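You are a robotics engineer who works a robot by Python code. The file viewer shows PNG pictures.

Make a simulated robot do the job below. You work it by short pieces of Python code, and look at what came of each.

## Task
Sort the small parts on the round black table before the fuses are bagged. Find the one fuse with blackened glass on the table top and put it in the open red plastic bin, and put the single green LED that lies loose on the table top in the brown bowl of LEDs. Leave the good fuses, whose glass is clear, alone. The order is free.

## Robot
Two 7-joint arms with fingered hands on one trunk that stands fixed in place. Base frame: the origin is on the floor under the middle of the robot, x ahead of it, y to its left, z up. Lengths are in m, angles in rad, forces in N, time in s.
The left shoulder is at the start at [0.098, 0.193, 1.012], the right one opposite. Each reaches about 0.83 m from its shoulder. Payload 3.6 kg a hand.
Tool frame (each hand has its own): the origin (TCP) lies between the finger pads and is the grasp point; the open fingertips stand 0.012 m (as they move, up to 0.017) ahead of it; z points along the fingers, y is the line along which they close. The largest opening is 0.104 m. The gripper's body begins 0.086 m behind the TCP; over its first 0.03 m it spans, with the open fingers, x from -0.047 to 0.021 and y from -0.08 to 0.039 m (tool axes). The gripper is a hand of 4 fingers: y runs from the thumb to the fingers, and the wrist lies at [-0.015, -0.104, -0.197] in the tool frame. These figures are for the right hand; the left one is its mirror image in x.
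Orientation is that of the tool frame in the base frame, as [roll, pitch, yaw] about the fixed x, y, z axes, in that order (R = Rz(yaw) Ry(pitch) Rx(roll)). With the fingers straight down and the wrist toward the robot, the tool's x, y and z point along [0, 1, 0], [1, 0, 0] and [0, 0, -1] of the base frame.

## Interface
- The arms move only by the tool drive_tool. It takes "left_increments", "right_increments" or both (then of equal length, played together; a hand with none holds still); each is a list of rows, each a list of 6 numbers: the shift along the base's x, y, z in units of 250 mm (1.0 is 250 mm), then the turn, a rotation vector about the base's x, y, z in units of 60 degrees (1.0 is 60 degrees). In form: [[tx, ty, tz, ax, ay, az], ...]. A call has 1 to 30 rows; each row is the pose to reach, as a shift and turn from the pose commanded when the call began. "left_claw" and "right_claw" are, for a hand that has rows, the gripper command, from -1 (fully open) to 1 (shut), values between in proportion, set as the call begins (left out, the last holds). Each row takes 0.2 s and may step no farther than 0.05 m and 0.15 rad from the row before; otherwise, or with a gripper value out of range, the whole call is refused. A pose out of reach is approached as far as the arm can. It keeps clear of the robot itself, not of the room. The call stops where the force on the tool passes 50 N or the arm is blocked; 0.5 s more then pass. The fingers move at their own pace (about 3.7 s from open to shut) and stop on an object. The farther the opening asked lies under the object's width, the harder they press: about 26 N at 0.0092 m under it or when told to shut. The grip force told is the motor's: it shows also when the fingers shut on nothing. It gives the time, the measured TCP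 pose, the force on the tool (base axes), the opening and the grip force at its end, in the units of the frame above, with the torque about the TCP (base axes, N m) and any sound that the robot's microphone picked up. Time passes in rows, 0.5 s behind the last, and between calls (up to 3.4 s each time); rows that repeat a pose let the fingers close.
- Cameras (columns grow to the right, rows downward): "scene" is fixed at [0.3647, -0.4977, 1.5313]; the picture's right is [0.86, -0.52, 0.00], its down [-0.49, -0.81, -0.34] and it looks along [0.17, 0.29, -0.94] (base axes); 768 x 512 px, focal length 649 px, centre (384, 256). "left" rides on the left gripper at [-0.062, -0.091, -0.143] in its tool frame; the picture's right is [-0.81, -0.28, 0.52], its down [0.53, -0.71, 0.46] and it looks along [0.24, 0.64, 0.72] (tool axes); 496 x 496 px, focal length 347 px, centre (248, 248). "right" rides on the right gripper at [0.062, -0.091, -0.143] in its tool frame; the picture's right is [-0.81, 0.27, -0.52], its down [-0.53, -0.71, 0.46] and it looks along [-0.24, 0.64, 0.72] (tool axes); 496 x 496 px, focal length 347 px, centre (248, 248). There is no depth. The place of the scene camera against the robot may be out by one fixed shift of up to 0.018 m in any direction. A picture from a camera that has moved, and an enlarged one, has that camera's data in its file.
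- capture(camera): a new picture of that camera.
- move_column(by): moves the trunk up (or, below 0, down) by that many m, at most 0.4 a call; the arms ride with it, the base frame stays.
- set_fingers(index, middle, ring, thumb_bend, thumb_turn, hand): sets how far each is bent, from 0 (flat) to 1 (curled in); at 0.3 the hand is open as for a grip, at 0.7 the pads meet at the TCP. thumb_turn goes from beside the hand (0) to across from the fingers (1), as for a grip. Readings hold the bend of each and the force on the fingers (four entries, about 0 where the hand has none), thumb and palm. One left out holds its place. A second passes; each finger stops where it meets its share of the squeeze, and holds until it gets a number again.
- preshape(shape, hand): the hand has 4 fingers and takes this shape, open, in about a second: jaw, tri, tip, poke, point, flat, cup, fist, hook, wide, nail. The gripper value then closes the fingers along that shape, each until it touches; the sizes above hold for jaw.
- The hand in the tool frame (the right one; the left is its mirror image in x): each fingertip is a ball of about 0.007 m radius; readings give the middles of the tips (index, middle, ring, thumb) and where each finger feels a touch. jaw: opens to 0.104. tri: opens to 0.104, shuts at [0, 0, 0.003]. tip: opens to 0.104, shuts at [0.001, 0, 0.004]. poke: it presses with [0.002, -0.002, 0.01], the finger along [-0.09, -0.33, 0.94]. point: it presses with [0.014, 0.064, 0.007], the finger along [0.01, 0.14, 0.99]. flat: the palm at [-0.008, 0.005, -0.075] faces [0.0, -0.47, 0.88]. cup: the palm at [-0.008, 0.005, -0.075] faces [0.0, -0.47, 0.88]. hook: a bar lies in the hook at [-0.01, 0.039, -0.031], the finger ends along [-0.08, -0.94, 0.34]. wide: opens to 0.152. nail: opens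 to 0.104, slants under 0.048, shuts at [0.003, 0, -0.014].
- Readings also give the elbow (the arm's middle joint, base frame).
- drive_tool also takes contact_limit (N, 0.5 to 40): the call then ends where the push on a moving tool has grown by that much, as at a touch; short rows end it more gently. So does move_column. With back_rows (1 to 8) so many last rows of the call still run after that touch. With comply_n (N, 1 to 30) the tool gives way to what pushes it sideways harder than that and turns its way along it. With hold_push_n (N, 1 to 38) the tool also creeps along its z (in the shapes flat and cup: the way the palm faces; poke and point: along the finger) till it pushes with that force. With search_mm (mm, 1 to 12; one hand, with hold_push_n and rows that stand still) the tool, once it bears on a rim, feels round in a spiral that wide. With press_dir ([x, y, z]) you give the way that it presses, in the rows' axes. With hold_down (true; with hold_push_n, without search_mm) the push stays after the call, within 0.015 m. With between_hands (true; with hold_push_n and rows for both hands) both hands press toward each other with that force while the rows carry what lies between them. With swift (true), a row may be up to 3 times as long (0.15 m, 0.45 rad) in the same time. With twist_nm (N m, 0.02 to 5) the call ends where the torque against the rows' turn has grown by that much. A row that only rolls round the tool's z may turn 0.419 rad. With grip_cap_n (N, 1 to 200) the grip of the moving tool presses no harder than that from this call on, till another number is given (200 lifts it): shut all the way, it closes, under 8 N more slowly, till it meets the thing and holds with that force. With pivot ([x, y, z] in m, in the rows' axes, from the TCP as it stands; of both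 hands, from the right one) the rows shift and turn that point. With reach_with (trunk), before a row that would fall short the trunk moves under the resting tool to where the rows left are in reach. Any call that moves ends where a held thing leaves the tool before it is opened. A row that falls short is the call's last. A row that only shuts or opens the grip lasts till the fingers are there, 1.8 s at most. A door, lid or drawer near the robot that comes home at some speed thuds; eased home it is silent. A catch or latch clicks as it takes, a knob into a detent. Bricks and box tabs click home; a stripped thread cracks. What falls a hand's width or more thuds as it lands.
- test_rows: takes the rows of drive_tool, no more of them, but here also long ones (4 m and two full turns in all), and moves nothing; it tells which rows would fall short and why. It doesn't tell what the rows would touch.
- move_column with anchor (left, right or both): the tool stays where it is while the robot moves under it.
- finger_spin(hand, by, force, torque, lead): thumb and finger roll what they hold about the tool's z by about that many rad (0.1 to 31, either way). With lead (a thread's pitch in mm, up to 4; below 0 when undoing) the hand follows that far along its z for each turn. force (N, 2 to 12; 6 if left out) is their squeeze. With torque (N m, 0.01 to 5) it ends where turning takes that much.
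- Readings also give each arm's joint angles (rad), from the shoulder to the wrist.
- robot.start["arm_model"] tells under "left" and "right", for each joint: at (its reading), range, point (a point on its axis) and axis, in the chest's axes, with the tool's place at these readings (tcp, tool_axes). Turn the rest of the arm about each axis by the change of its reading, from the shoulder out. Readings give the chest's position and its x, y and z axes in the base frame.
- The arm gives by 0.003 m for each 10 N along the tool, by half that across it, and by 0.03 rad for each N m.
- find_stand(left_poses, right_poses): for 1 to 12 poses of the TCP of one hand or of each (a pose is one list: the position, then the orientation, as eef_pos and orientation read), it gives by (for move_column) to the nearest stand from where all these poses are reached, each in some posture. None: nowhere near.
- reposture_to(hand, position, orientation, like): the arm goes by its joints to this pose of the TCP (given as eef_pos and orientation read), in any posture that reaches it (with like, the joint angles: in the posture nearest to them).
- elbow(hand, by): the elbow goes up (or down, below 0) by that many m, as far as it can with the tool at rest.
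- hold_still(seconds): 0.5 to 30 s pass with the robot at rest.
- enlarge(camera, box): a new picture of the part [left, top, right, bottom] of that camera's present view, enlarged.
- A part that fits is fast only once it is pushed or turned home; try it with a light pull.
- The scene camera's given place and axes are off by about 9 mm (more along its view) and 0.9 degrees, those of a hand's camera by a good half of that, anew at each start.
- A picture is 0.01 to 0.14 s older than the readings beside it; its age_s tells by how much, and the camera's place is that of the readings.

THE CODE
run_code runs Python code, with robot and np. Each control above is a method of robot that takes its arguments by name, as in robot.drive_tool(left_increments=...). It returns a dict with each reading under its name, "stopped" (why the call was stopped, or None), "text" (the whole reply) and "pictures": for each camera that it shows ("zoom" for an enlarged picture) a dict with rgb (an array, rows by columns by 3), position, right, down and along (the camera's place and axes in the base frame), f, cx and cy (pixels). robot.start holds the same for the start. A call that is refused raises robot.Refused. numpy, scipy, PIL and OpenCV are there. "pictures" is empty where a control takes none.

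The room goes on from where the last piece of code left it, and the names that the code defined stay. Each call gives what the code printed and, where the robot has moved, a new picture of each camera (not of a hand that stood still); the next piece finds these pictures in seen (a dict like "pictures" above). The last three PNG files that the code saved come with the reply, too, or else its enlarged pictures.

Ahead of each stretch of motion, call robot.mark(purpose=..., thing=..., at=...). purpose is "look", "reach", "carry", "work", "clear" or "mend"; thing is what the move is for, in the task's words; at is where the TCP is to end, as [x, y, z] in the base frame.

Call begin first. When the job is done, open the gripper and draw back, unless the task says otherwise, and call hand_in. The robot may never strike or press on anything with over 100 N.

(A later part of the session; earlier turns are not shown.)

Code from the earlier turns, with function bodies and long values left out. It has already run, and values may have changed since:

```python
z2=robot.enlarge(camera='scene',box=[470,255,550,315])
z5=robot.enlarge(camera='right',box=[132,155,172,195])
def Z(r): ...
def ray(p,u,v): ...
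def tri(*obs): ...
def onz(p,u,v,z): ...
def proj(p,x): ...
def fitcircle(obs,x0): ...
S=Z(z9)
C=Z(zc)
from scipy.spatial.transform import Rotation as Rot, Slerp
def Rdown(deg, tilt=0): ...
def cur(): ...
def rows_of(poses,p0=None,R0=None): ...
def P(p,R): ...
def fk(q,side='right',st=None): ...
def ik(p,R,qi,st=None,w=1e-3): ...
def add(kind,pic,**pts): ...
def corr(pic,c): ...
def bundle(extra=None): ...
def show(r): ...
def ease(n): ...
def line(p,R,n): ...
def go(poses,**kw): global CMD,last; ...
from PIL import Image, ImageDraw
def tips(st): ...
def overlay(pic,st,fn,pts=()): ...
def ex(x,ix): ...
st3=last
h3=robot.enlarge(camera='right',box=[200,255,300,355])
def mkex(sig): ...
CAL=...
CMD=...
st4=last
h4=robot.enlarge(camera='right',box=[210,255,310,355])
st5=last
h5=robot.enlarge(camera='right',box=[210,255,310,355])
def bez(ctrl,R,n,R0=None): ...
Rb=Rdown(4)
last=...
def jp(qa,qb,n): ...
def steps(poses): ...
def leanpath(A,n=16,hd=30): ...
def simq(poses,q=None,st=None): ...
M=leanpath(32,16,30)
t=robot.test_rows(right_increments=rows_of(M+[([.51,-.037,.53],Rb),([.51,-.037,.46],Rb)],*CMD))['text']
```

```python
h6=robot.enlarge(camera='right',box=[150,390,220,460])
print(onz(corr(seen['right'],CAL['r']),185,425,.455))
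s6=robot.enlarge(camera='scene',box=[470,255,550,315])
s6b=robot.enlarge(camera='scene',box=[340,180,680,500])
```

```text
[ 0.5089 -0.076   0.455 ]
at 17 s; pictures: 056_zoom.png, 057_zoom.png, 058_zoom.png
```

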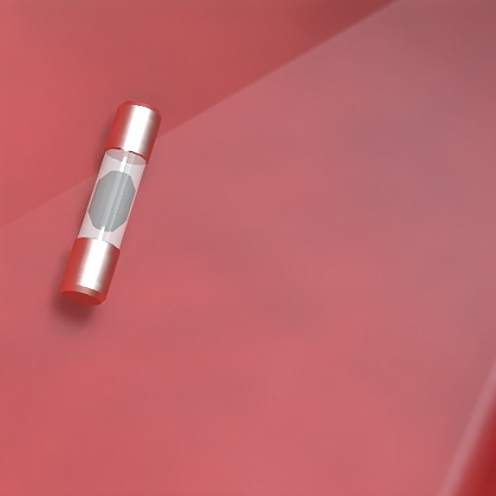

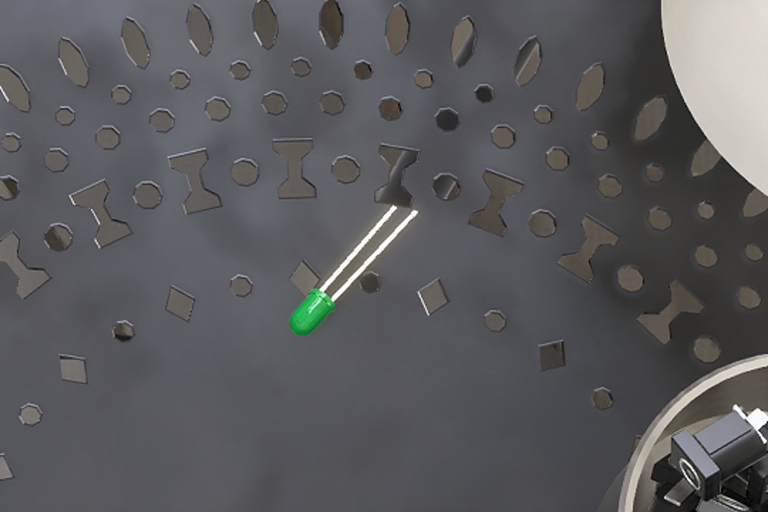

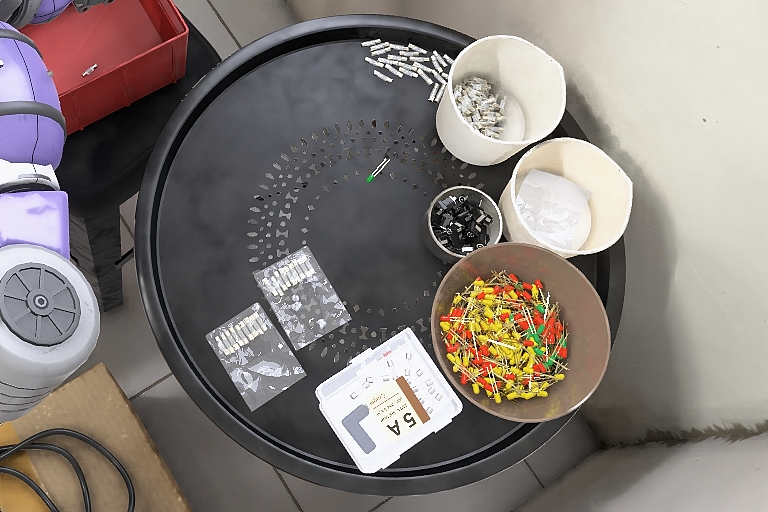

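```python
h7=robot.enlarge(camera='right',box=[222,268,302,348])
l7=robot.enlarge(camera='left',box=[296,296,496,496])
s7=robot.enlarge(camera='scene',box=[290,150,390,250])
def mkex(sig):
  def ex(x,ix):
    pc=corr(Z(h3),x[6:12]);T=tips(st3);r=[]
    for t,uv in ((T[0],(360,160)),(T[3],(281,430))):
        r+=list((proj(pc,t)-uv)/pc['f']*.17/sig)
    r.append((x[ix['X_fuse']+2]-x[18]-.0026)/.0003)
    r.append((x[18]-.5540)/.0008)
    return r
  return ex
for sg in (.003,.0007):
    CAL,PT,ZT=bundle(mkex(sg))
    for st,pic,uv in ((st4,h4,(146,255)),(st5,h5,(141,258))):
        R=Rot.from_euler('xyz',st['right_orientation']);p=np.array(st['right_eef_pos'])
        print('capA in tool',R.inv().apply(onz(corr(Z(pic),CAL['r']),*uv,p[2]+.009)-p))
```

```text
cost 35.59256577819158 230 zt 0.5537521800351355 0.0007541327450387458
s [-0.002   0.0013 -0.0101  0.002   0.0032  0.0076] [0.0056 0.0058 0.0048 0.0057 0.0055 0.0037]
r [ 0.0012 -0.0016  0.0045  0.0035 -0.0056 -0.0038] [0.0008 0.001  0.0011 0.0022 0.002  0.0026]
l [ 0.0025 -0.0031 -0.0034  0.0038  0.005  -0.0046] [0.0024 0.0021 0.0025 0.004  0.004  0.0042]
X_A [ 0.5517 -0.3406  0.5564] [0.001  0.0011 0.0011]
X_B [ 0.5616 -0.3515  0.5563] [0.001  0.0011 0.0011]
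X_binfl [0.6072 0.0184 0.579 ] [0.0041 0.007  0.015 ]
X_binfloor [0.6026 0.0106 0.4595] [0.0038 0.0064 0.016 ]
X_binfr [ 0.5998 -0.1233  0.5733] [0.0015 0.0021 0.0028]
X_fuse [ 0.5566 -0.3458  0.5563] [0.0009 0.0011 0.0008]
X_heap [ 0.7465 -0.2654  0.5576] [0.0018 0.0015 0.002 ]
X_led [ 0.6732 -0.3476  0.5579] [0.0015 0.0014 0.002 ]
X_leg1 [ 0.6985 -0.3389  0.5563] [0.0016 0.0014 0.002 ]
X_leg2 [ 0.7018 -0.3415  0.5556] [0.0016 0.0014 0.002 ]
capA in tool [ 0.0093 -0.0025 -0.009 ]
capA in tool [ 0.01   -0.0036 -0.009 ]
cost 41.616565810023054 230 zt 0.553174537752705 0.0006942620549403801
s [-0.0018  0.0008 -0.0021  0.0014  0.0014  0.0086] [0.0055 0.0058 0.0039 0.0057 0.0055 0.0032]
r [-0.0006 -0.003   0.0063  0.0004 -0.0084 -0.0036] [0.0004 0.0005 0.0008 0.0017 0.0011 0.002 ]
l [ 0.0032 -0.0018 -0.0031  0.0022  0.0058 -0.0027] [0.0023 0.002  0.0025 0.004  0.0039 0.0041]
X_A [ 0.5502 -0.3387  0.5558] [0.0008 0.0004 0.0011]
X_B [ 0.56   -0.3496  0.5557] [0.0008 0.0005 0.001 ]
X_binfl [0.6068 0.0205 0.5731] [0.0041 0.007  0.015 ]
X_binfloor [0.6014 0.012  0.4554] [0.0038 0.0064 0.016 ]
X_binfr [ 0.5981 -0.1227  0.572 ] [0.0014 0.002  0.0028]
X_fuse [ 0.5551 -0.3438  0.5557] [0.0007 0.0004 0.0007]
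X_heap [ 0.7434 -0.2643  0.5573] [0.0015 0.001  0.0019]
X_led [ 0.6707 -0.3458  0.5575] [0.0013 0.0007 0.0019]
X_leg1 [ 0.6959 -0.3372  0.5558] [0.0014 0.0008 0.002 ]
X_leg2 [ 0.6991 -0.3398  0.5551] [0.0014 0.0008 0.002 ]
capA in tool [ 0.012  -0.0027 -0.009 ]
capA in tool [ 0.0127 -0.0038 -0.009 ]
at 17 s; pictures: 059_zoom.png, 060_zoom.png, 061_zoom.png
```

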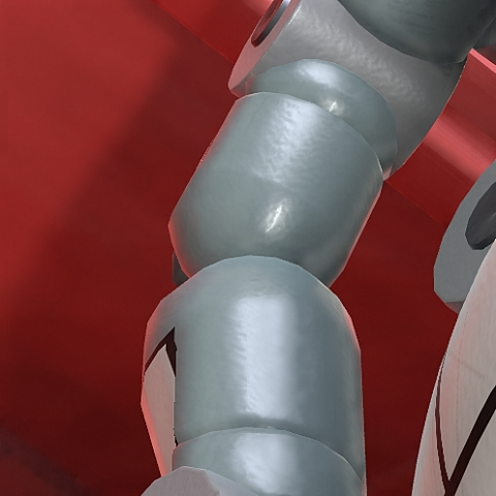

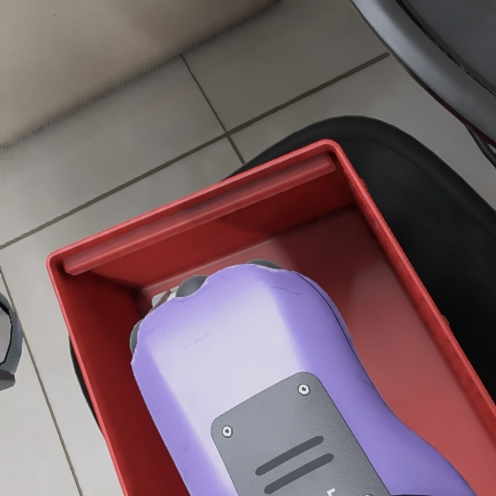

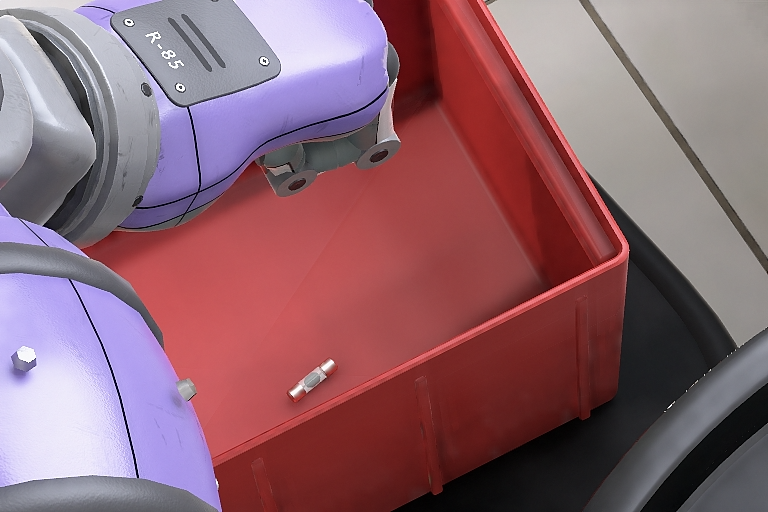

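```python
CAL,PT,ZT=bundle(mkex(.0012))
Rl=Rdown(-74.7,2.5)
print(Rl.as_matrix(),Rl.apply([[0,.01,0],[0,-.01,0]]))
Sx=corr(S,CAL['s']);Cx=corr(C,CAL['r'])
print('bowl',fitcircle([(Sx,431,320),(Sx,515,243),(Sx,610,340),(Sx,530,422),(Sx,455,267),(Sx,584,272),(Sx,460,390),(Sx,590,395),(Cx,221,335),(Cx,280,276),(Cx,340,295),(Cx,240,289),(Cx,240,400),(Cx,290,452)],[.7,-.52,.62,.075]))
print('tin',fitcircle([(Sx,429,221),(Sx,465,186),(Sx,502,222),(Sx,466,258),(Cx,135,268),(Cx,165,245),(Cx,225,300),(Cx,195,328)],[.7,-.43,.6,.03]))
print('cup1',fitcircle([(Sx,448,85),(Sx,500,36),(Sx,510,143),(Sx,470,130),(Cx,97,60),(Cx,130,32),(Cx,205,157),(Cx,130,122)],[.78,-.37,.66,.05]))
for ps in ([([.669,-.348,.545],Rl)],[([.669,-.348,.545],Rl),([.669,-.348,.60],Rl),([.675,-.53,.66],Rl),([.675,-.53,.60],Rl)]):
    print(robot.find_stand(right_poses=[P(*s) for s in ps])['text'])
for z in (.72,.66,.62):
  for x in (.669,.65,.63):
    print(x,z,robot.test_rows(right_increments=rows_of(bez([[.53,-.07,.66],[.62,-.28,max(z,.66)],[x,-.348,z]],Rl,12),*CMD))['text'].split('\n')[0])
sb=robot.enlarge(camera='scene',box=[530,325,660,450])
Image.fromarray(C['rgb'][290:490,200:400]).resize((800,800),Image.LANCZOS).save('c.png');Image.fromarray(Z(sb)['rgb']).save('sb.png')
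```

```text
cost 39.23470630957838 230 zt 0.5534148096496302 0.0007177443546089067
s [-0.0018  0.0009 -0.0047  0.0017  0.002   0.008 ] [0.0055 0.0058 0.0042 0.0057 0.0055 0.0034]
r [ 0.0001 -0.0026  0.0058  0.0016 -0.0077 -0.0039] [0.0006 0.0006 0.0009 0.0019 0.0014 0.0022]
l [ 0.0029 -0.0022 -0.0032  0.0027  0.0054 -0.0034] [0.0024 0.0021 0.0025 0.004  0.004  0.0042]
X_A [ 0.5508 -0.3392  0.5561] [0.0009 0.0007 0.0011]
X_B [ 0.5606 -0.3501  0.5559] [0.0009 0.0007 0.0011]
X_binfl [0.6069 0.0199 0.575 ] [0.0041 0.007  0.015 ]
X_binfloor [0.6018 0.0117 0.4567] [0.0038 0.0064 0.016 ]
X_binfr [ 0.5987 -0.1228  0.5725] [0.0015 0.002  0.0028]
X_fuse [ 0.5557 -0.3444  0.556 ] [0.0008 0.0007 0.0008]
X_heap [ 0.7445 -0.2645  0.5575] [0.0016 0.0012 0.002 ]
X_led [ 0.6716 -0.3463  0.5577] [0.0014 0.0009 0.0019]
X_leg1 [ 0.6968 -0.3376  0.556 ] [0.0015 0.001  0.002 ]
X_leg2 [ 0.7001 -0.3402  0.5553] [0.0015 0.001  0.002 ]
[[ 0.9646  0.2636  0.0115]
 [ 0.2639 -0.9636 -0.0421]
 [ 0.      0.0436 -0.999 ]] [[ 0.0026 -0.0096  0.0004]
 [-0.0026  0.0096 -0.0004]]
bowl (array([ 0.6817, -0.5375,  0.6285,  0.0767]), array([ 0.0012, -0.0003, -0.0007,  0.0004, -0.0009,  0.0022,  0.0002,
       -0.0009, -0.0003, -0.0007,  0.0001, -0.0002,  0.0003, -0.0004]))
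tin (array([ 0.7129, -0.4326,  0.5895,  0.0344]), array([-0.0003,  0.0004, -0.0004,  0.0001, -0.0001,  0.    ,  0.0001,
        0.0002]))
cup1 (array([ 0.7964, -0.3567,  0.6527,  0.0536]), array([-0.0004, -0.0006, -0.0015,  0.0007, -0.0004,  0.001 ,  0.0011,
        0.0002]))
by: -0.2
by: -0.2
0.669 0.72 every row is in reach
0.65 0.72 every row is in reach
0.63 0.72 every row is in reach
0.669 0.66 every row is in reach
0.65 0.66 every row is in reach
0.63 0.66 every row is in reach
0.669 0.62 every row is in reach
0.65 0.62 every row is in reach
0.63 0.62 every row is in reach
at 17 s; pictures: scene, c.png, sb.png
```

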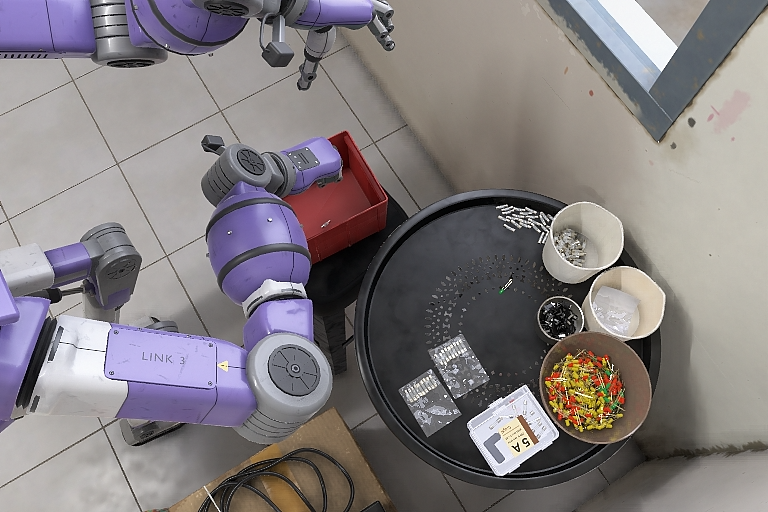

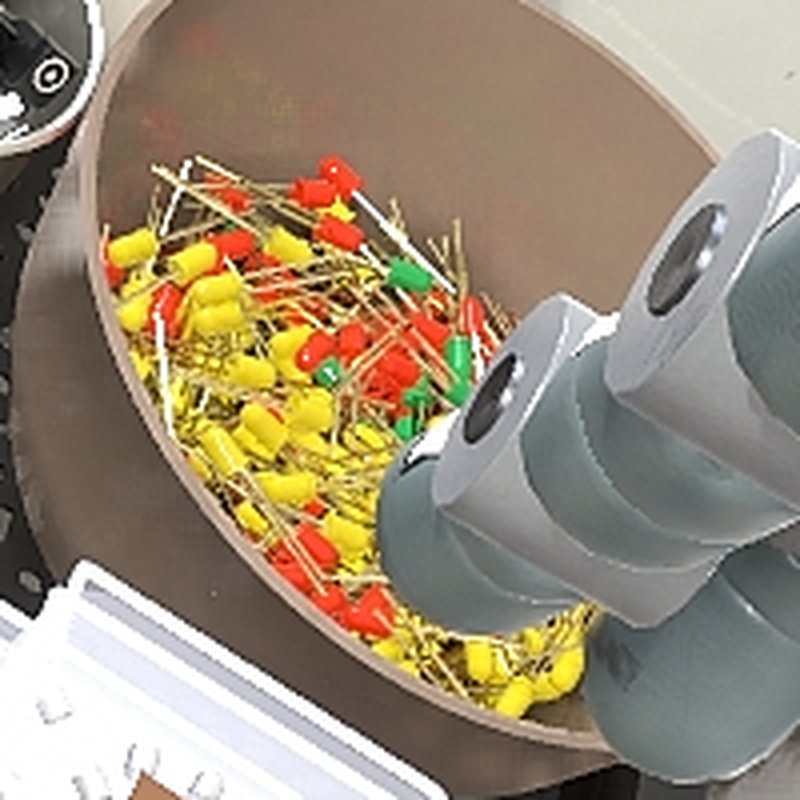

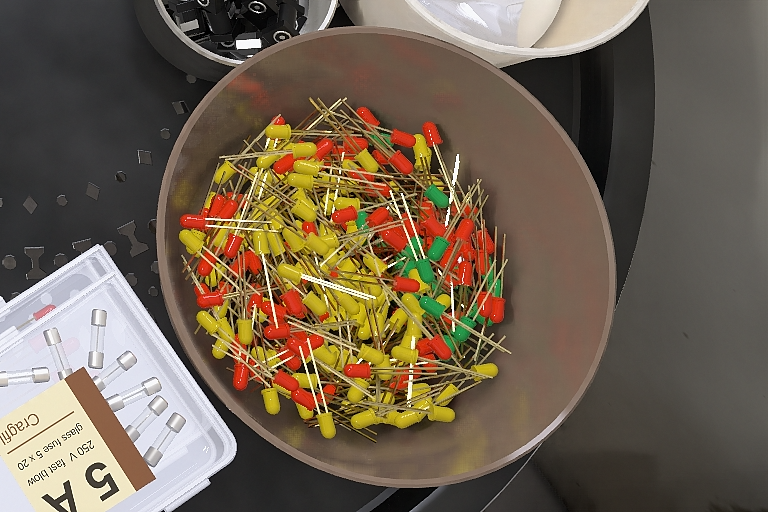

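```python
SB=corr(Z(sb),CAL['s'])
for a,b in (((302,358.75),(436,196)),((285,334.5),(431,133)),((278.75,377.5),(344,215))): print(tri((Cx,*a),(SB,*b)))
A=bez([[.53,-.07,.66],[.62,-.28,.66],[.669,-.348,.60]],Rl,12)
for zz in (.58,.56,.545,.535):
    print(zz,robot.test_rows(right_increments=rows_of(A+[([.669,-.348,zz],Rl)],*CMD))['text'].split('\n')[0])
    Q,e=simq(A+[([.669,-.348,zz],Rl)]);print(np.round(Q[-1],2),e)
for yaw,tl in ((-74.7,2.5),(-74.7,12),(-60,10),(-45,10),(-74.7,20)):
    Rr=Rdown(yaw,tl)
    pp=A+[([.669,-.348,.65],Rl),([.675,-.53,.65],Rr),([.675,-.53,.60],Rr)]
    print(yaw,tl,robot.test_rows(right_increments=rows_of(pp,*CMD))['text'].split('\n')[0])
    Q,e=simq(pp);print(np.round(Q[-1],2),e)
```

```text
(array([ 0.7214, -0.5334,  0.5903]), [array([0.0001, 0.0002, 0.    ]), array([-0.0001, -0.0002, -0.    ])])
(array([ 0.7347, -0.5149,  0.5883]), [array([0.0001, 0.0003, 0.    ]), array([-0.0001, -0.0003, -0.    ])])
(array([ 0.6884, -0.5215,  0.5938]), [array([0.0001, 0.0002, 0.    ]), array([-0.0001, -0.0002, -0.    ])])
0.58 every row is in reach
[ 1.69  0.42 -1.26  0.73  0.48 -1.35  1.79] 2.7673395944211273e-05
0.56 every row is in reach
[ 1.68  0.37 -1.27  0.61  0.47 -1.28  1.78] 5.132016464377062e-05
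0.545 every row is in reach
[ 1.67  0.31 -1.27  0.48  0.47 -1.2   1.77] 0.00011842417183352936
0.535 every row is in reach
[ 1.68  0.25 -1.27  0.35  0.47 -1.13  1.74] 0.00030541538178919885
-74.7 2.5 right hand would fall short: row 15 (row 15: the arm is stretched; short by 0.047 m and 0.0 rad; the last pose is in reach with the trunk moved by -0.15 m; with reach_with the robot looks for a place from which the rows are in reach)
[ 1.79  0.47 -1.17  0.19  0.58 -0.92  1.35] 0.016527555326028946
-74.7 12 right hand would fall short: row 15 (row 15: the arm is stretched; short by 0.016 m and 0.0 rad; the last pose is in reach with the trunk moved by -0.1 m; with reach_with the robot looks for a place from which the rows are in reach)
[ 1.76  0.43 -1.28  0.2   0.44 -0.91  1.55] 0.008633196757506886
-60 10 every row is in reach
[ 1.7   0.64 -1.28  0.54  0.49 -0.85  1.41] 7.027802030631875e-05
-45 10 every row is in reach
[ 1.65  0.78 -1.29  0.71  0.57 -0.68  1.23] 6.89402136078172e-05
-74.7 20 right hand would fall short: row 15 (row 15: the arm is stretched; short by 0.007 m and 0.0 rad; the last pose is in reach with the trunk moved by -0.1 m; with reach_with the robot looks for a place from which the rows are in reach)
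[ 1.73  0.4  -1.36  0.2   0.31 -0.93  1.73] 0.006035555825077845
at 17 s; pictures: scene
```

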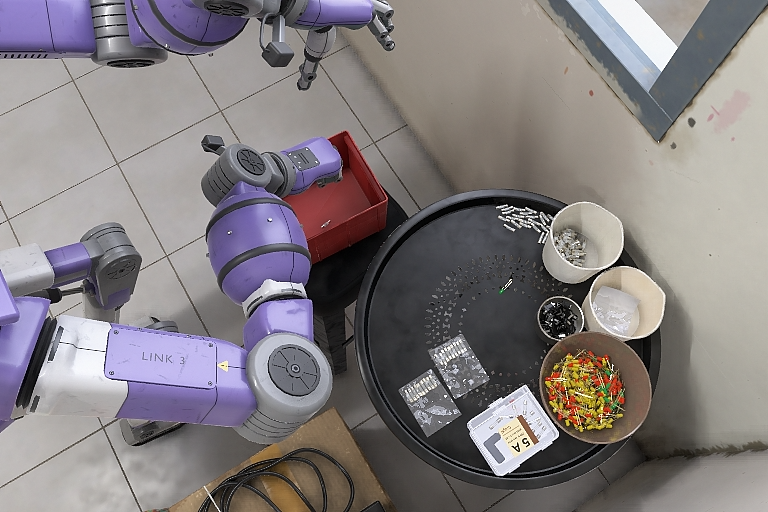

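```python
ax=np.array([np.cos(np.radians(15.3)),np.sin(np.radians(15.3)),0])
G=np.array([.0031,-.0012,-.0095])
tl=np.r_[PT['X_led'][:2],.5565]+.0007*ax-Rl.apply(G);print(tl)
robot.mark(purpose='reach',thing='green LED',at=list(map(float,tl)))
hv=tl+[0,0,.016]
A=bez([[.53,-.08,.66],[hv[0],hv[1]+.01,.68],hv],Rl,16)
print(steps(A),np.array([a[0] for a in A]))
t=robot.test_rows(right_increments=rows_of(A+[(tl-[0,0,.006],Rl)],*CMD))['text'];print(t)
if 'every row' in t:
    go(A,right_claw=.70);show(last);st7=last
    h8=robot.enlarge(camera='right',box=[195,255,295,355])
    overlay(Z(h8),st7,'ov.png',[PT[n] for n in ['X_led','X_leg1','X_leg2','p','q','r','s']])
```

```text
[ 0.6697 -0.3485  0.5471]
(np.float64(0.030184303260827466), 0.10912445200503135) [[ 0.5199 -0.0534  0.618 ]
 [ 0.5269 -0.0679  0.6266]
 [ 0.536  -0.0861  0.634 ]
 [ 0.5468 -0.1073  0.64  ]
 [ 0.5589 -0.1307  0.6447]
 [ 0.5719 -0.1558  0.6478]
 [ 0.5856 -0.1821  0.6492]
 [ 0.5995 -0.2088  0.6488]
 [ 0.6134 -0.2355  0.6463]
 [ 0.6269 -0.2614  0.6414]
 [ 0.6395 -0.2858  0.6339]
 [ 0.6507 -0.3077  0.6234]
 [ 0.6597 -0.3259  0.6097]
 [ 0.6659 -0.3388  0.5936]
 [ 0.669  -0.3459  0.5771]
 [ 0.6697 -0.3485  0.5631]]
every row is in reach
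right fingertips at the last pose, as now bent (base frame): [[0.673, -0.35, 0.554], [0.659, -0.345, 0.594], [0.642, -0.347, 0.602], [0.668, -0.339, 0.556]]
stopped None
time_s 20.8
right_eef_pos [0.6676, -0.3478, 0.5616]
right_orientation [3.106, 0.0, 0.27]
right_force [-0.2, 0.0, 0.0]
right_torque [-0.01, -0.01, -0.02]
right_grip_width 0.0161
right_finger_force 0.0
right_bend [0.73, 0.93, 0.95, 0.5, 1.0]
right_finger forces [0.1, 0.1, 0.0, 0.0, 0.0, 0.1]
right_fingertips [[0.0028, 0.0151, -0.0145], [-0.0087, -0.0041, -0.0474], [-0.0255, -0.0076, -0.0549], [0.0013, -0.0161, -0.0144]]
right_joint angles [1.667, 0.391, -1.244, 0.663, 0.459, -1.3, 1.778]
right_elbow [0.3541, -0.2871, 0.8611]
chest position [0.0817, 0.0003, 1.0246]
left_eef_pos [0.5813, -0.0463, 0.8677]
** right joints allow a turn about the tool's z of [0.175, -1.396]
at 21 s; pictures: scene, right, ov.png
```

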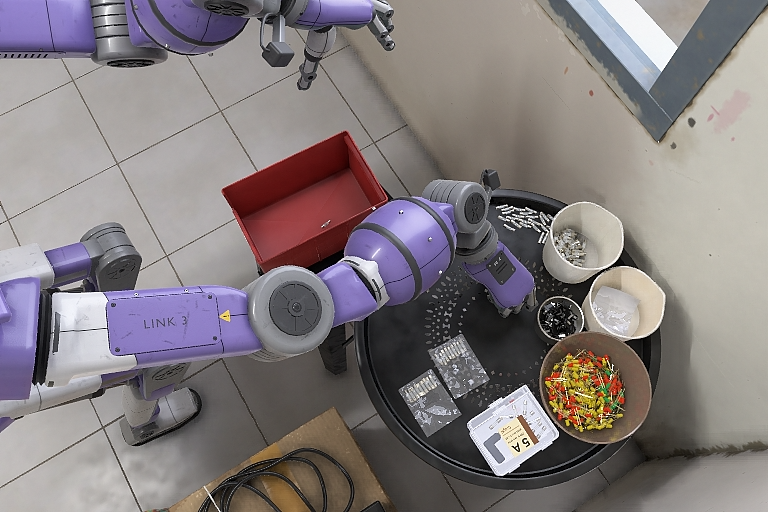

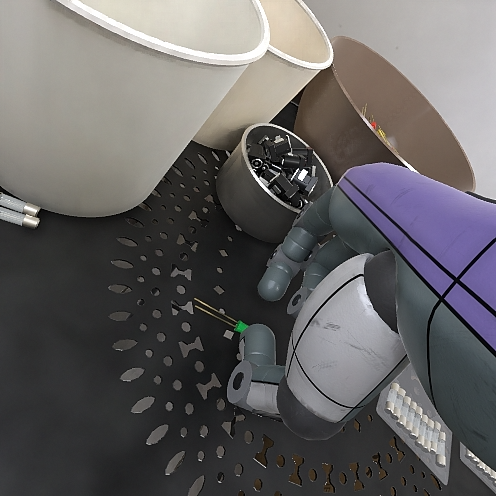

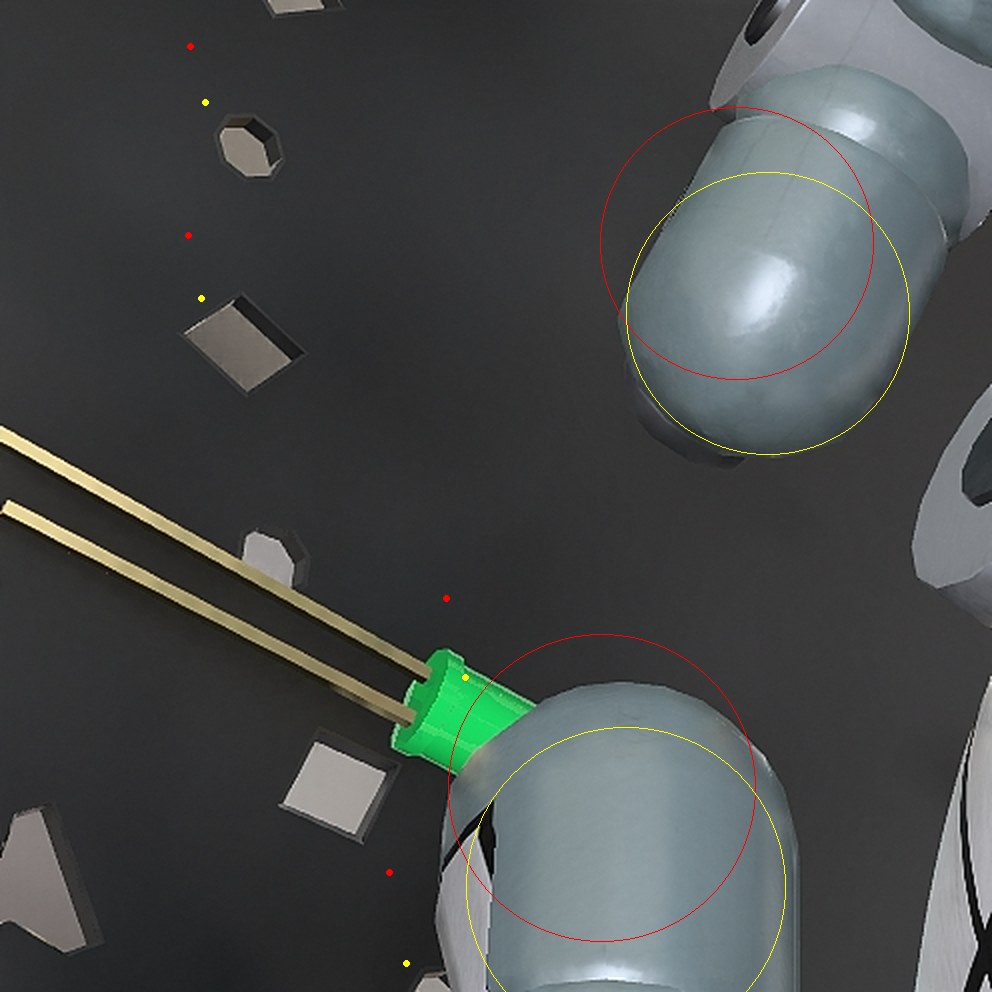

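```python
def intool(st,pic,uv,z,cal):
    R=Rot.from_euler('xyz',st['right_orientation']);p=np.array(st['right_eef_pos'])
    w=onz(corr(pic,cal),*uv,z);return w,R.inv().apply(w-p)
print('old cal base',intool(st7,Z(h8),(210.5,348.5),.5568,CAL['r']))
add('r',Z(h8),r=(121.5,171.5),s=(125,73),X_leg1=(2,254),X_base=(210.5,348.5),t=(169,393))
add('s',Z(z2),X_base=(325.5,297),t=(305,279));add('r',Z(z5),X_base=(255,306),t=(212,294))
for sg in (.002,.0007):
    CAL,PT,ZT=bundle(mkex(sg))
    print('base',intool(st7,Z(h8),(210.5,348.5),.5568,CAL['r']))
    a=intool(st7,Z(h8),(207,359),.5568,CAL['r'])[0];b=intool(st7,Z(h8),(2,254),.5555,CAL['r'])[0];print(np.degrees(np.arctan2(*(b-a)[1::-1])),np.linalg.norm(b-a))
    for uv in ((385,160),(309,430)): print('tip',intool(st7,Z(h8),uv,st7['right_eef_pos'][2]+.0144,CAL['r']))
h9=robot.enlarge(camera='right',box=[180,280,260,360])
```

```text
old cal base (array([ 0.6727, -0.3442,  0.5568]), array([ 0.0058, -0.0023,  0.0047]))
cost 42.96099622341793 249 zt 0.5540219164821487 0.0007192094598300506
s [-0.0016  0.0008 -0.0001  0.0017  0.001   0.0097] [0.0055 0.0058 0.0032 0.0057 0.0054 0.0024]
r [-0.0006 -0.0038  0.0062 -0.001  -0.0095 -0.003 ] [0.0005 0.0004 0.0007 0.0008 0.0008 0.0014]
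l [ 0.0034 -0.0016 -0.003   0.0022  0.0061 -0.0023] [0.0023 0.002  0.0025 0.0039 0.0038 0.0041]
X_A [ 0.5497 -0.3382  0.5567] [0.0005 0.0002 0.0011]
X_B [ 0.5595 -0.349   0.5565] [0.0005 0.0002 0.0011]
X_base [ 0.674  -0.3441  0.5569] [0.0002 0.0003 0.0009]
X_binfl [0.6065 0.0202 0.5735] [0.0041 0.0069 0.0149]
X_binfloor [0.601  0.0116 0.4566] [0.0037 0.0063 0.0159]
X_binfr [ 0.5977 -0.1228  0.5727] [0.0014 0.0018 0.0028]
X_fuse [ 0.5546 -0.3433  0.5566] [0.0003 0.0002 0.0008]
X_heap [ 0.7425 -0.2641  0.558 ] [0.0011 0.0007 0.0019]
X_led [ 0.6699 -0.3454  0.5582] [0.0009 0.0005 0.0019]
X_leg1 [ 0.6957 -0.3365  0.5549] [0.0003 0.0003 0.0009]
X_leg2 [ 0.6982 -0.3394  0.5558] [0.0009 0.0005 0.0019]
base (array([ 0.674 , -0.3441,  0.5568]), array([ 0.0071, -0.002 ,  0.0047]))
17.201124235509162 0.023245622216778335
tip (array([ 0.675 , -0.3613,  0.576 ]), array([ 0.0036,  0.0155, -0.0139]))
tip (array([ 0.6669, -0.3318,  0.576 ]), array([ 0.0036, -0.0151, -0.0149]))
cost 44.45476384695707 249 zt 0.5535254479106572 0.000545746433695939
s [-0.0017  0.001   0.0001  0.0016  0.001   0.0094] [0.0055 0.0058 0.0032 0.0057 0.0054 0.0024]
r [-0.0009 -0.0036  0.0065 -0.0009 -0.0093 -0.0031] [0.0004 0.0003 0.0006 0.0008 0.0008 0.0014]
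l [ 0.0034 -0.0015 -0.003   0.002   0.0061 -0.0022] [0.0023 0.002  0.0025 0.0039 0.0038 0.0041]
X_A [ 0.5497 -0.3382  0.5562] [0.0005 0.0002 0.001 ]
X_B [ 0.5595 -0.3491  0.556 ] [0.0005 0.0002 0.0009]
X_base [ 0.674  -0.3441  0.5563] [0.0002 0.0003 0.0007]
X_binfl [0.6065 0.0206 0.5724] [0.0041 0.0069 0.0149]
X_binfloor [0.601  0.0119 0.4554] [0.0037 0.0063 0.0159]
X_binfr [ 0.5976 -0.1227  0.5721] [0.0014 0.0018 0.0028]
X_fuse [ 0.5545 -0.3433  0.5561] [0.0003 0.0002 0.0006]
X_heap [ 0.7425 -0.264   0.5575] [0.0011 0.0007 0.0018]
X_led [ 0.6699 -0.3454  0.5577] [0.0009 0.0005 0.0019]
X_leg1 [ 0.6957 -0.3364  0.5543] [0.0003 0.0003 0.0007]
X_leg2 [ 0.6982 -0.3394  0.5553] [0.0009 0.0005 0.0019]
base (array([ 0.6741, -0.3437,  0.5568]), array([ 0.0073, -0.0024,  0.0047]))
17.204870060207632 0.023166013972663522
tip (array([ 0.6752, -0.3608,  0.576 ]), array([ 0.0038,  0.0151, -0.0139]))
tip (array([ 0.667 , -0.3314,  0.576 ]), array([ 0.0038, -0.0154, -0.015 ]))
at 21 s; pictures: 089_zoom.png
```

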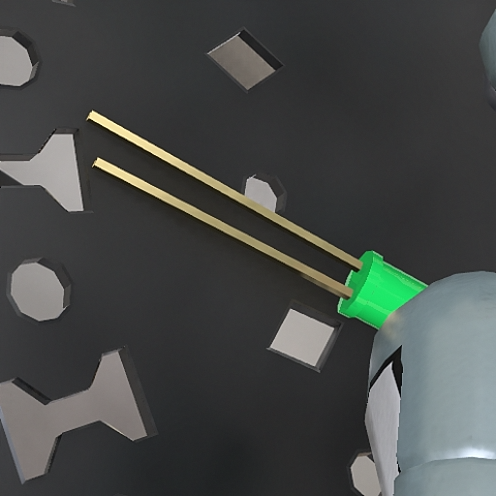

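```python
p0=CMD[0].copy();p1=np.r_[p0[0]-.0003,p0[1],.5515]
go([(p0+(p1-p0)*s,Rl) for s in ease(3)]);show(last);st8=last
h10=robot.enlarge(camera='right',box=[205,260,295,350])
overlay(Z(h10),st8,'ov.png',[PT[n] for n in ['X_led','X_base','X_leg1','X_leg2','t','r','s']])
```

```text
stopped None
time_s 21.9
right_eef_pos [0.6675, -0.3484, 0.5504]
right_orientation [3.101, 0.001, 0.263]
right_force [-0.2, -0.2, 0.0]
right_torque [-0.01, 0.04, -0.01]
right_grip_width 0.0161
right_finger_force 0.1
right_bend [0.73, 0.93, 0.95, 0.5, 1.0]
right_finger forces [0.1, 0.1, 0.0, 0.0, 0.0, 0.0]
right_fingertips [[0.0028, 0.0151, -0.0145], [-0.0087, -0.0041, -0.0474], [-0.0255, -0.0076, -0.0549], [0.0013, -0.0161, -0.0144]]
right_joint angles [1.662, 0.347, -1.243, 0.571, 0.45, -1.253, 1.775]
right_elbow [0.3599, -0.2731, 0.8567]
chest position [0.0816, 0.0002, 1.0246]
left_eef_pos [0.5811, -0.0464, 0.8678]
** right joints allow a turn about the tool's z of [0.0, -1.222]
at 22 s; pictures: scene, right, ov.png
```

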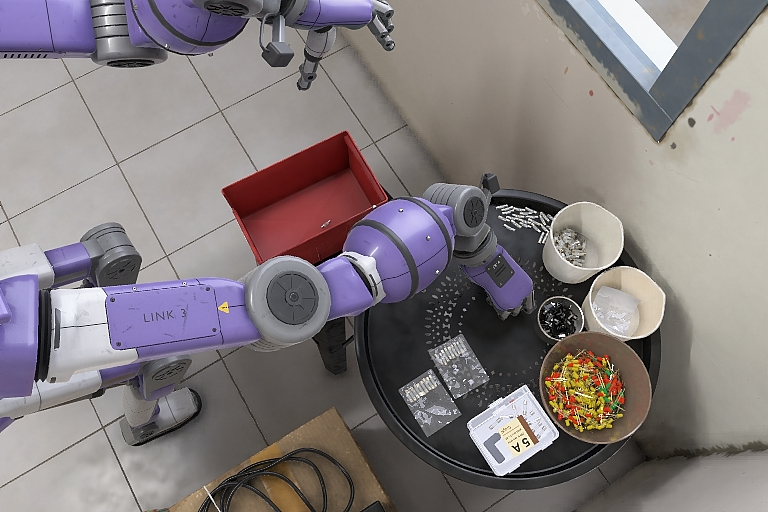

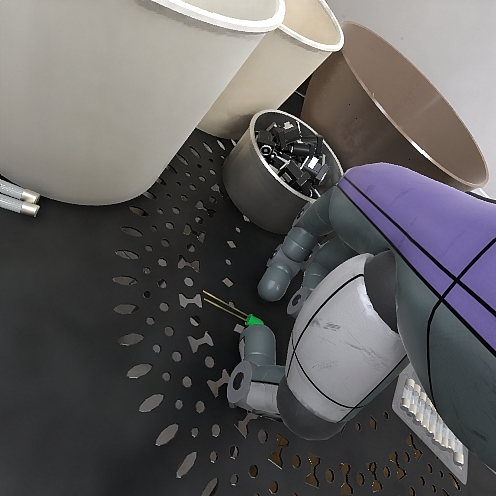

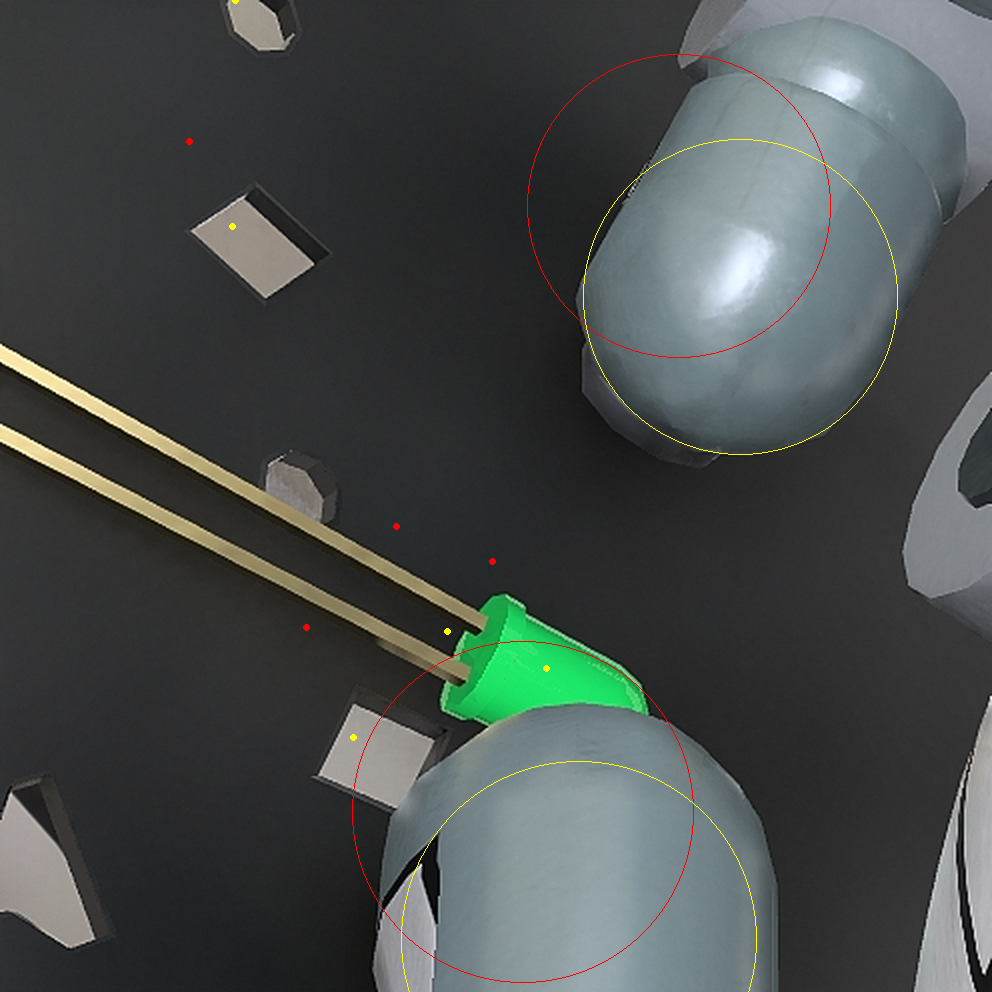

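```python
for dz in (0,-.001):
    w,tb=intool(st8,Z(h10),(237.5,326.5),.5566+dz,CAL['r']);print(dz,w,tb,'pinch pt',tb-[.0033,0,0])
for st,pic,uv in ((st4,h4,(146,255)),(st5,h5,(141,258))):
    print('fuse capA',intool(st,Z(pic),uv,st['right_eef_pos'][2]+.009,CAL['r'])[1])
print('fuse before',intool(st3,Z(h3),(251,291.5),.5562,CAL['r'])[1])
print('nail corners',[intool(st8,Z(h10),uv,st8['right_eef_pos'][2]+.0074,CAL['r'])[1] for uv in ((291,194),(350,233))])
print(CMD[0])
```

```text
0 [ 0.6726 -0.3441  0.5566] [ 0.006  -0.0026 -0.0063] pinch pt [ 0.0027 -0.0026 -0.0063]
-0.001 [ 0.6723 -0.3448  0.5556] [ 0.0056 -0.002  -0.0053] pinch pt [ 0.0023 -0.002  -0.0053]
fuse capA [ 0.0126 -0.0025 -0.009 ]
fuse capA [ 0.0132 -0.0036 -0.009 ]
fuse before [ 0.0061  0.0002 -0.0062]
nail corners [array([ 0.0054,  0.0117, -0.0069]), array([-0.0013,  0.0115, -0.0069])]
[ 0.6694 -0.3485  0.5515]
at 22 s; pictures: none, as the robot has not moved
```

```python
p0=CMD[0].copy();p1=p0+Rl.apply([0,-.0007,0])
go([(np.r_[p1[:2],p0[2]-.002*(i+1)],Rl) for i in range(6)],contact_limit=3);show(last)
if last['stopped']:
    last=robot.drive_tool(right_increments=[[0]*6]*5,right_claw=1,grip_cap_n=5,hold_push_n=3);CMD=list(cur())
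    show(last)
st9=last
h11=robot.enlarge(camera='right',box=[205,260,295,350])
```

```text
stopped stopped in row 4 (right hand): the force on the tool changed by as much as was asked; the commanded pose now lies on the row's line, as far along as the tool got
time_s 23.2
right_eef_pos [0.6675, -0.347, 0.5473]
right_orientation [3.101, 0.001, 0.263]
right_force [-0.1, 0.2, 0.6]
right_torque [0.05, 0.01, 0.01]
right_grip_width 0.0163
right_finger_force 0.1
right_bend [0.73, 0.93, 0.95, 0.5, 1.0]
right_finger forces [0.1, 0.0, 0.0, 0.0, 1.4, 0.0]
right_fingertips [[0.0028, 0.0151, -0.0145], [-0.0087, -0.0041, -0.0474], [-0.0255, -0.0076, -0.0549], [0.0025, -0.0157, -0.015]]
right_joint angles [1.663, 0.333, -1.239, 0.546, 0.447, -1.239, 1.772]
right_elbow [0.3613, -0.2681, 0.8549]
chest position [0.0815, 0.0003, 1.0246]
left_eef_pos [0.581, -0.0463, 0.8678]
** right_touch [None, None, None, [0.0019, -0.0161, -0.0068]]
** right joints allow a turn about the tool's z of [0.0, -1.222]
** stopped in row 4 (right hand) the force on the tool changed by as much as was asked; the commanded pose now lies on the row's line, as far along as the tool got
stopped None
time_s 25.3
right_eef_pos [0.6677, -0.3475, 0.5471]
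right_orientation [3.099, -0.002, 0.263]
right_force [0.3, -0.1, 4.0]
right_torque [0.0, -0.05, 0.0]
right_grip_width 0.0008
right_finger_force 4.6
right_bend [0.76, 0.99, 1.0, 0.5, 1.0]
right_finger forces [6.8, 0.1, 0.1, 0.0, 3.7, 0.0]
right_fingertips [[0.003, 0.0058, -0.0137], [-0.0091, -0.0034, -0.0556], [-0.0242, -0.0065, -0.063], [0.0033, -0.0102, -0.0161]]
right_joint angles [1.663, 0.332, -1.239, 0.539, 0.445, -1.236, 1.772]
right_elbow [0.3601, -0.2708, 0.8561]
chest position [0.0813, 0.0003, 1.0247]
left_eef_pos [0.5809, -0.0463, 0.8678]
** left_mean force [0.09, -0.3, -0.06]
** right_mean force [0.05, -0.25, 2.78]
** right_touch [[0.0041, 0.0029, -0.0076], None, None, [0.0019, -0.0039, -0.0105]]
** right joints allow a turn about the tool's z of [0.0, -1.222]
at 25 s; pictures: scene, right, 095_zoom.png
```

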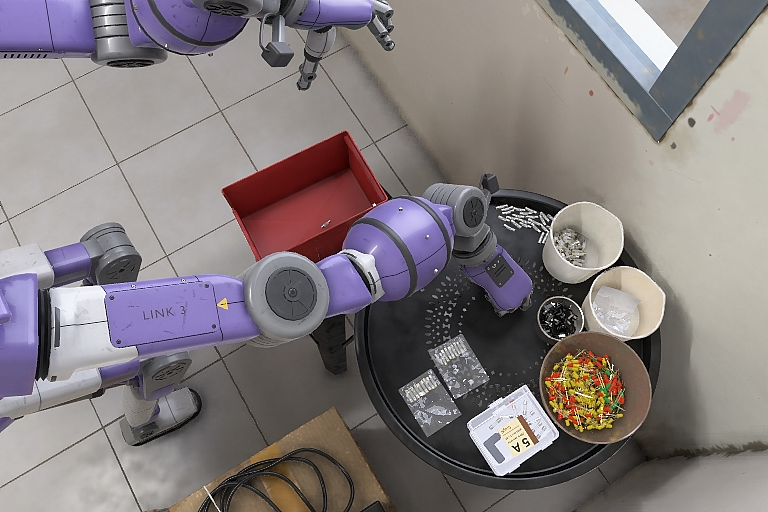

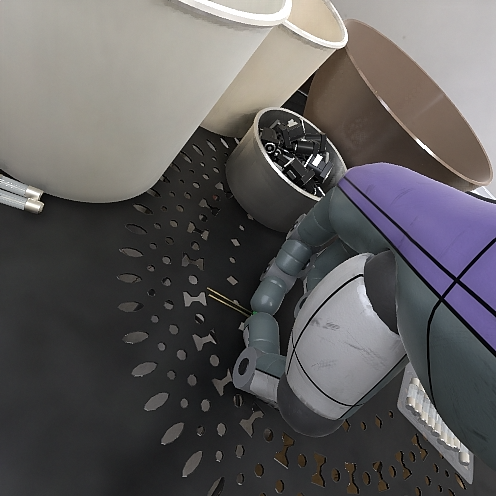

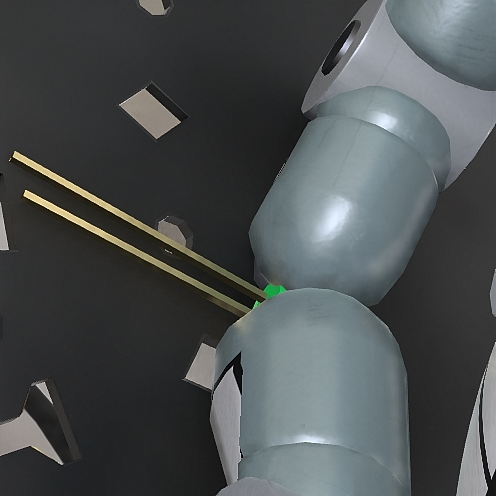

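```python
pr=np.array([.678,-.537,.604]);Rr=Rdown(-55,10)
c0=[CMD[0].copy(),CMD[1]]
L=[(c0[0]+[0,0,.008*(i+1)],c0[1]) for i in range(3)]
CMD=list(L[-1])
Bz=bez([[.662,-.345,.665],[.650,-.42,.655],[.672,-.545,.68],pr],Rr,10)
CMD=c0
A=L+Bz;print(steps(A));print(np.array([a[0] for a in A]))
t=robot.test_rows(right_increments=rows_of(A,*CMD))['text'];print(t)
# clearance of finger points to the bowl rim along the path
hp=np.array([[.003,.005,-.014],[.003,-.01,-.015],[.003,.03,-.03],[.003,.05,-.055],[.003,-.042,-.028],[.003,-.06,-.06],[.03,0,-.009]])
cl=min(np.hypot(np.hypot(w[0]-.6817,w[1]+.5375)-.0767,w[2]-.6285) for p,R in A for w in p+R.apply(hp));print('rim clearance',cl)
if 'every row' in t and cl>.018:
    robot.mark(purpose='carry',thing='green LED',at=list(map(float,pr)))
    go(A);show(last);st10=last
    h12=robot.enlarge(camera='right',box=[170,230,330,390])
```

```text
(np.float64(0.033574504849535954), 0.04608976169701509)
[[ 0.6677 -0.3475  0.5551]
 [ 0.6677 -0.3475  0.5631]
 [ 0.6677 -0.3475  0.5711]
 [ 0.6665 -0.3481  0.5884]
 [ 0.6643 -0.3541  0.6113]
 [ 0.6618 -0.3716  0.6336]
 [ 0.6606 -0.3999  0.648 ]
 [ 0.6612 -0.4327  0.655 ]
 [ 0.6636 -0.4662  0.6564]
 [ 0.6675 -0.4976  0.6521]
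 [ 0.6721 -0.5232  0.6403]
 [ 0.6761 -0.536   0.6211]
 [ 0.678  -0.537   0.604 ]]
every row is in reach
right fingertips at the last pose, as now bent (base frame): [[0.683, -0.537, 0.618], [0.663, -0.532, 0.659], [0.648, -0.538, 0.664], [0.673, -0.525, 0.617]]
rim clearance 0.02461478175832368
stopped None
time_s 28.4
right_eef_pos [0.677, -0.5365, 0.6029]
right_orientation [2.967, 0.005, 0.612]
right_force [-0.1, 0.6, 0.0]
right_torque [-0.01, -0.01, 0.0]
right_grip_width 0.0
right_finger_force 5.1
right_bend [0.76, 1.0, 1.0, 0.5, 1.0]
right_finger forces [3.8, 0.1, 0.1, 0.0, 3.5, 0.0]
right_fingertips [[0.0037, 0.0058, -0.0125], [-0.009, -0.003, -0.0569], [-0.0251, -0.0042, -0.0653], [0.003, -0.0102, -0.0148]]
right_joint angles [1.663, 0.677, -1.182, 0.576, 0.468, -0.794, 1.297]
right_elbow [0.3247, -0.3685, 0.8829]
chest position [0.0814, 0.0001, 1.025]
left_eef_pos [0.5811, -0.0464, 0.8678]
** right_touch [[0.0013, 0.0002, -0.0094], None, None, [0.0023, -0.0049, -0.0105]]
** right joints allow a turn about the tool's z of [0.175, -0.524]
at 28 s; pictures: scene, right, 099_zoom.png
```

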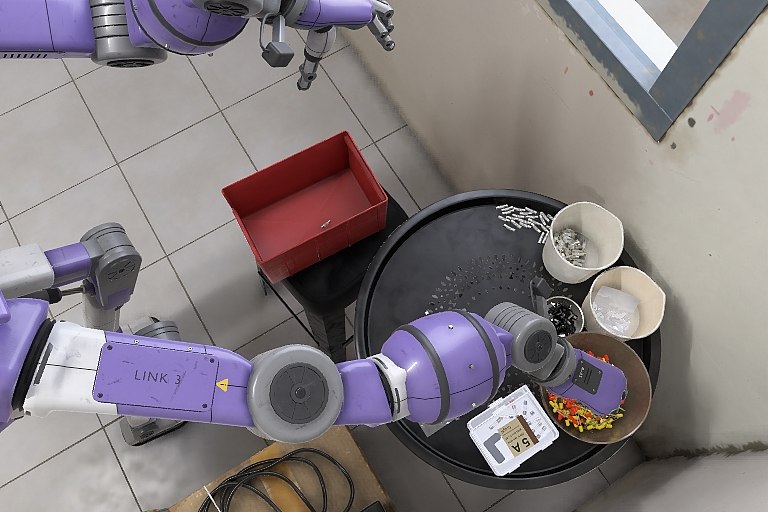

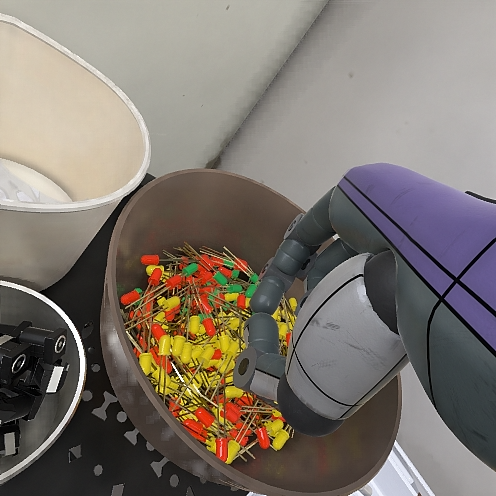

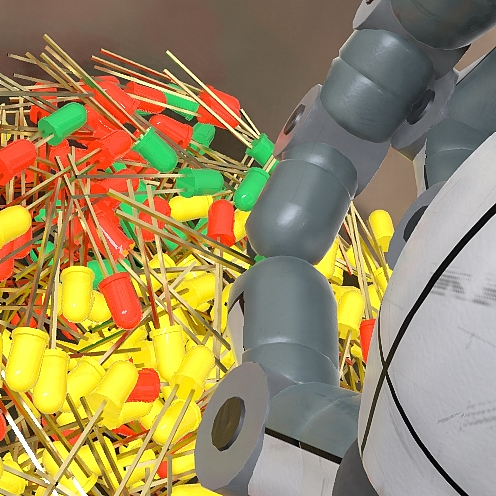

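```python
robot.mark(purpose='clear',thing='green LED',at=[.56,-.47,.76])
go([tuple(CMD)],right_claw=.6);show(last)
h13=robot.enlarge(camera='right',box=[170,230,330,390])
```

```text
stopped None
time_s 29.8
right_eef_pos [0.677, -0.5365, 0.603]
right_orientation [2.966, 0.005, 0.612]
right_force [0.5, 0.6, -0.4]
right_torque [-0.02, 0.0, 0.01]
right_grip_width 0.021
right_finger_force 0.0
right_bend [0.72, 0.93, 0.95, 0.5, 1.0]
right_finger forces [0.1, 0.1, 0.0, 0.1, 0.0, 0.0]
right_fingertips [[0.0036, 0.0177, -0.0133], [-0.0081, -0.0043, -0.0479], [-0.024, -0.0071, -0.0556], [0.0041, -0.0193, -0.0153]]
right_joint angles [1.663, 0.677, -1.183, 0.578, 0.466, -0.796, 1.3]
right_elbow [0.3247, -0.3685, 0.8829]
chest position [0.0815, 0.0002, 1.025]
left_eef_pos [0.5811, -0.0464, 0.8678]
** left_mean force [0.17, -0.19, 0.1]
** right_mean force [-0.2, 0.16, -0.06]
** right joints allow a turn about the tool's z of [0.175, -0.524]
at 30 s; pictures: scene, right, 102_zoom.png
```

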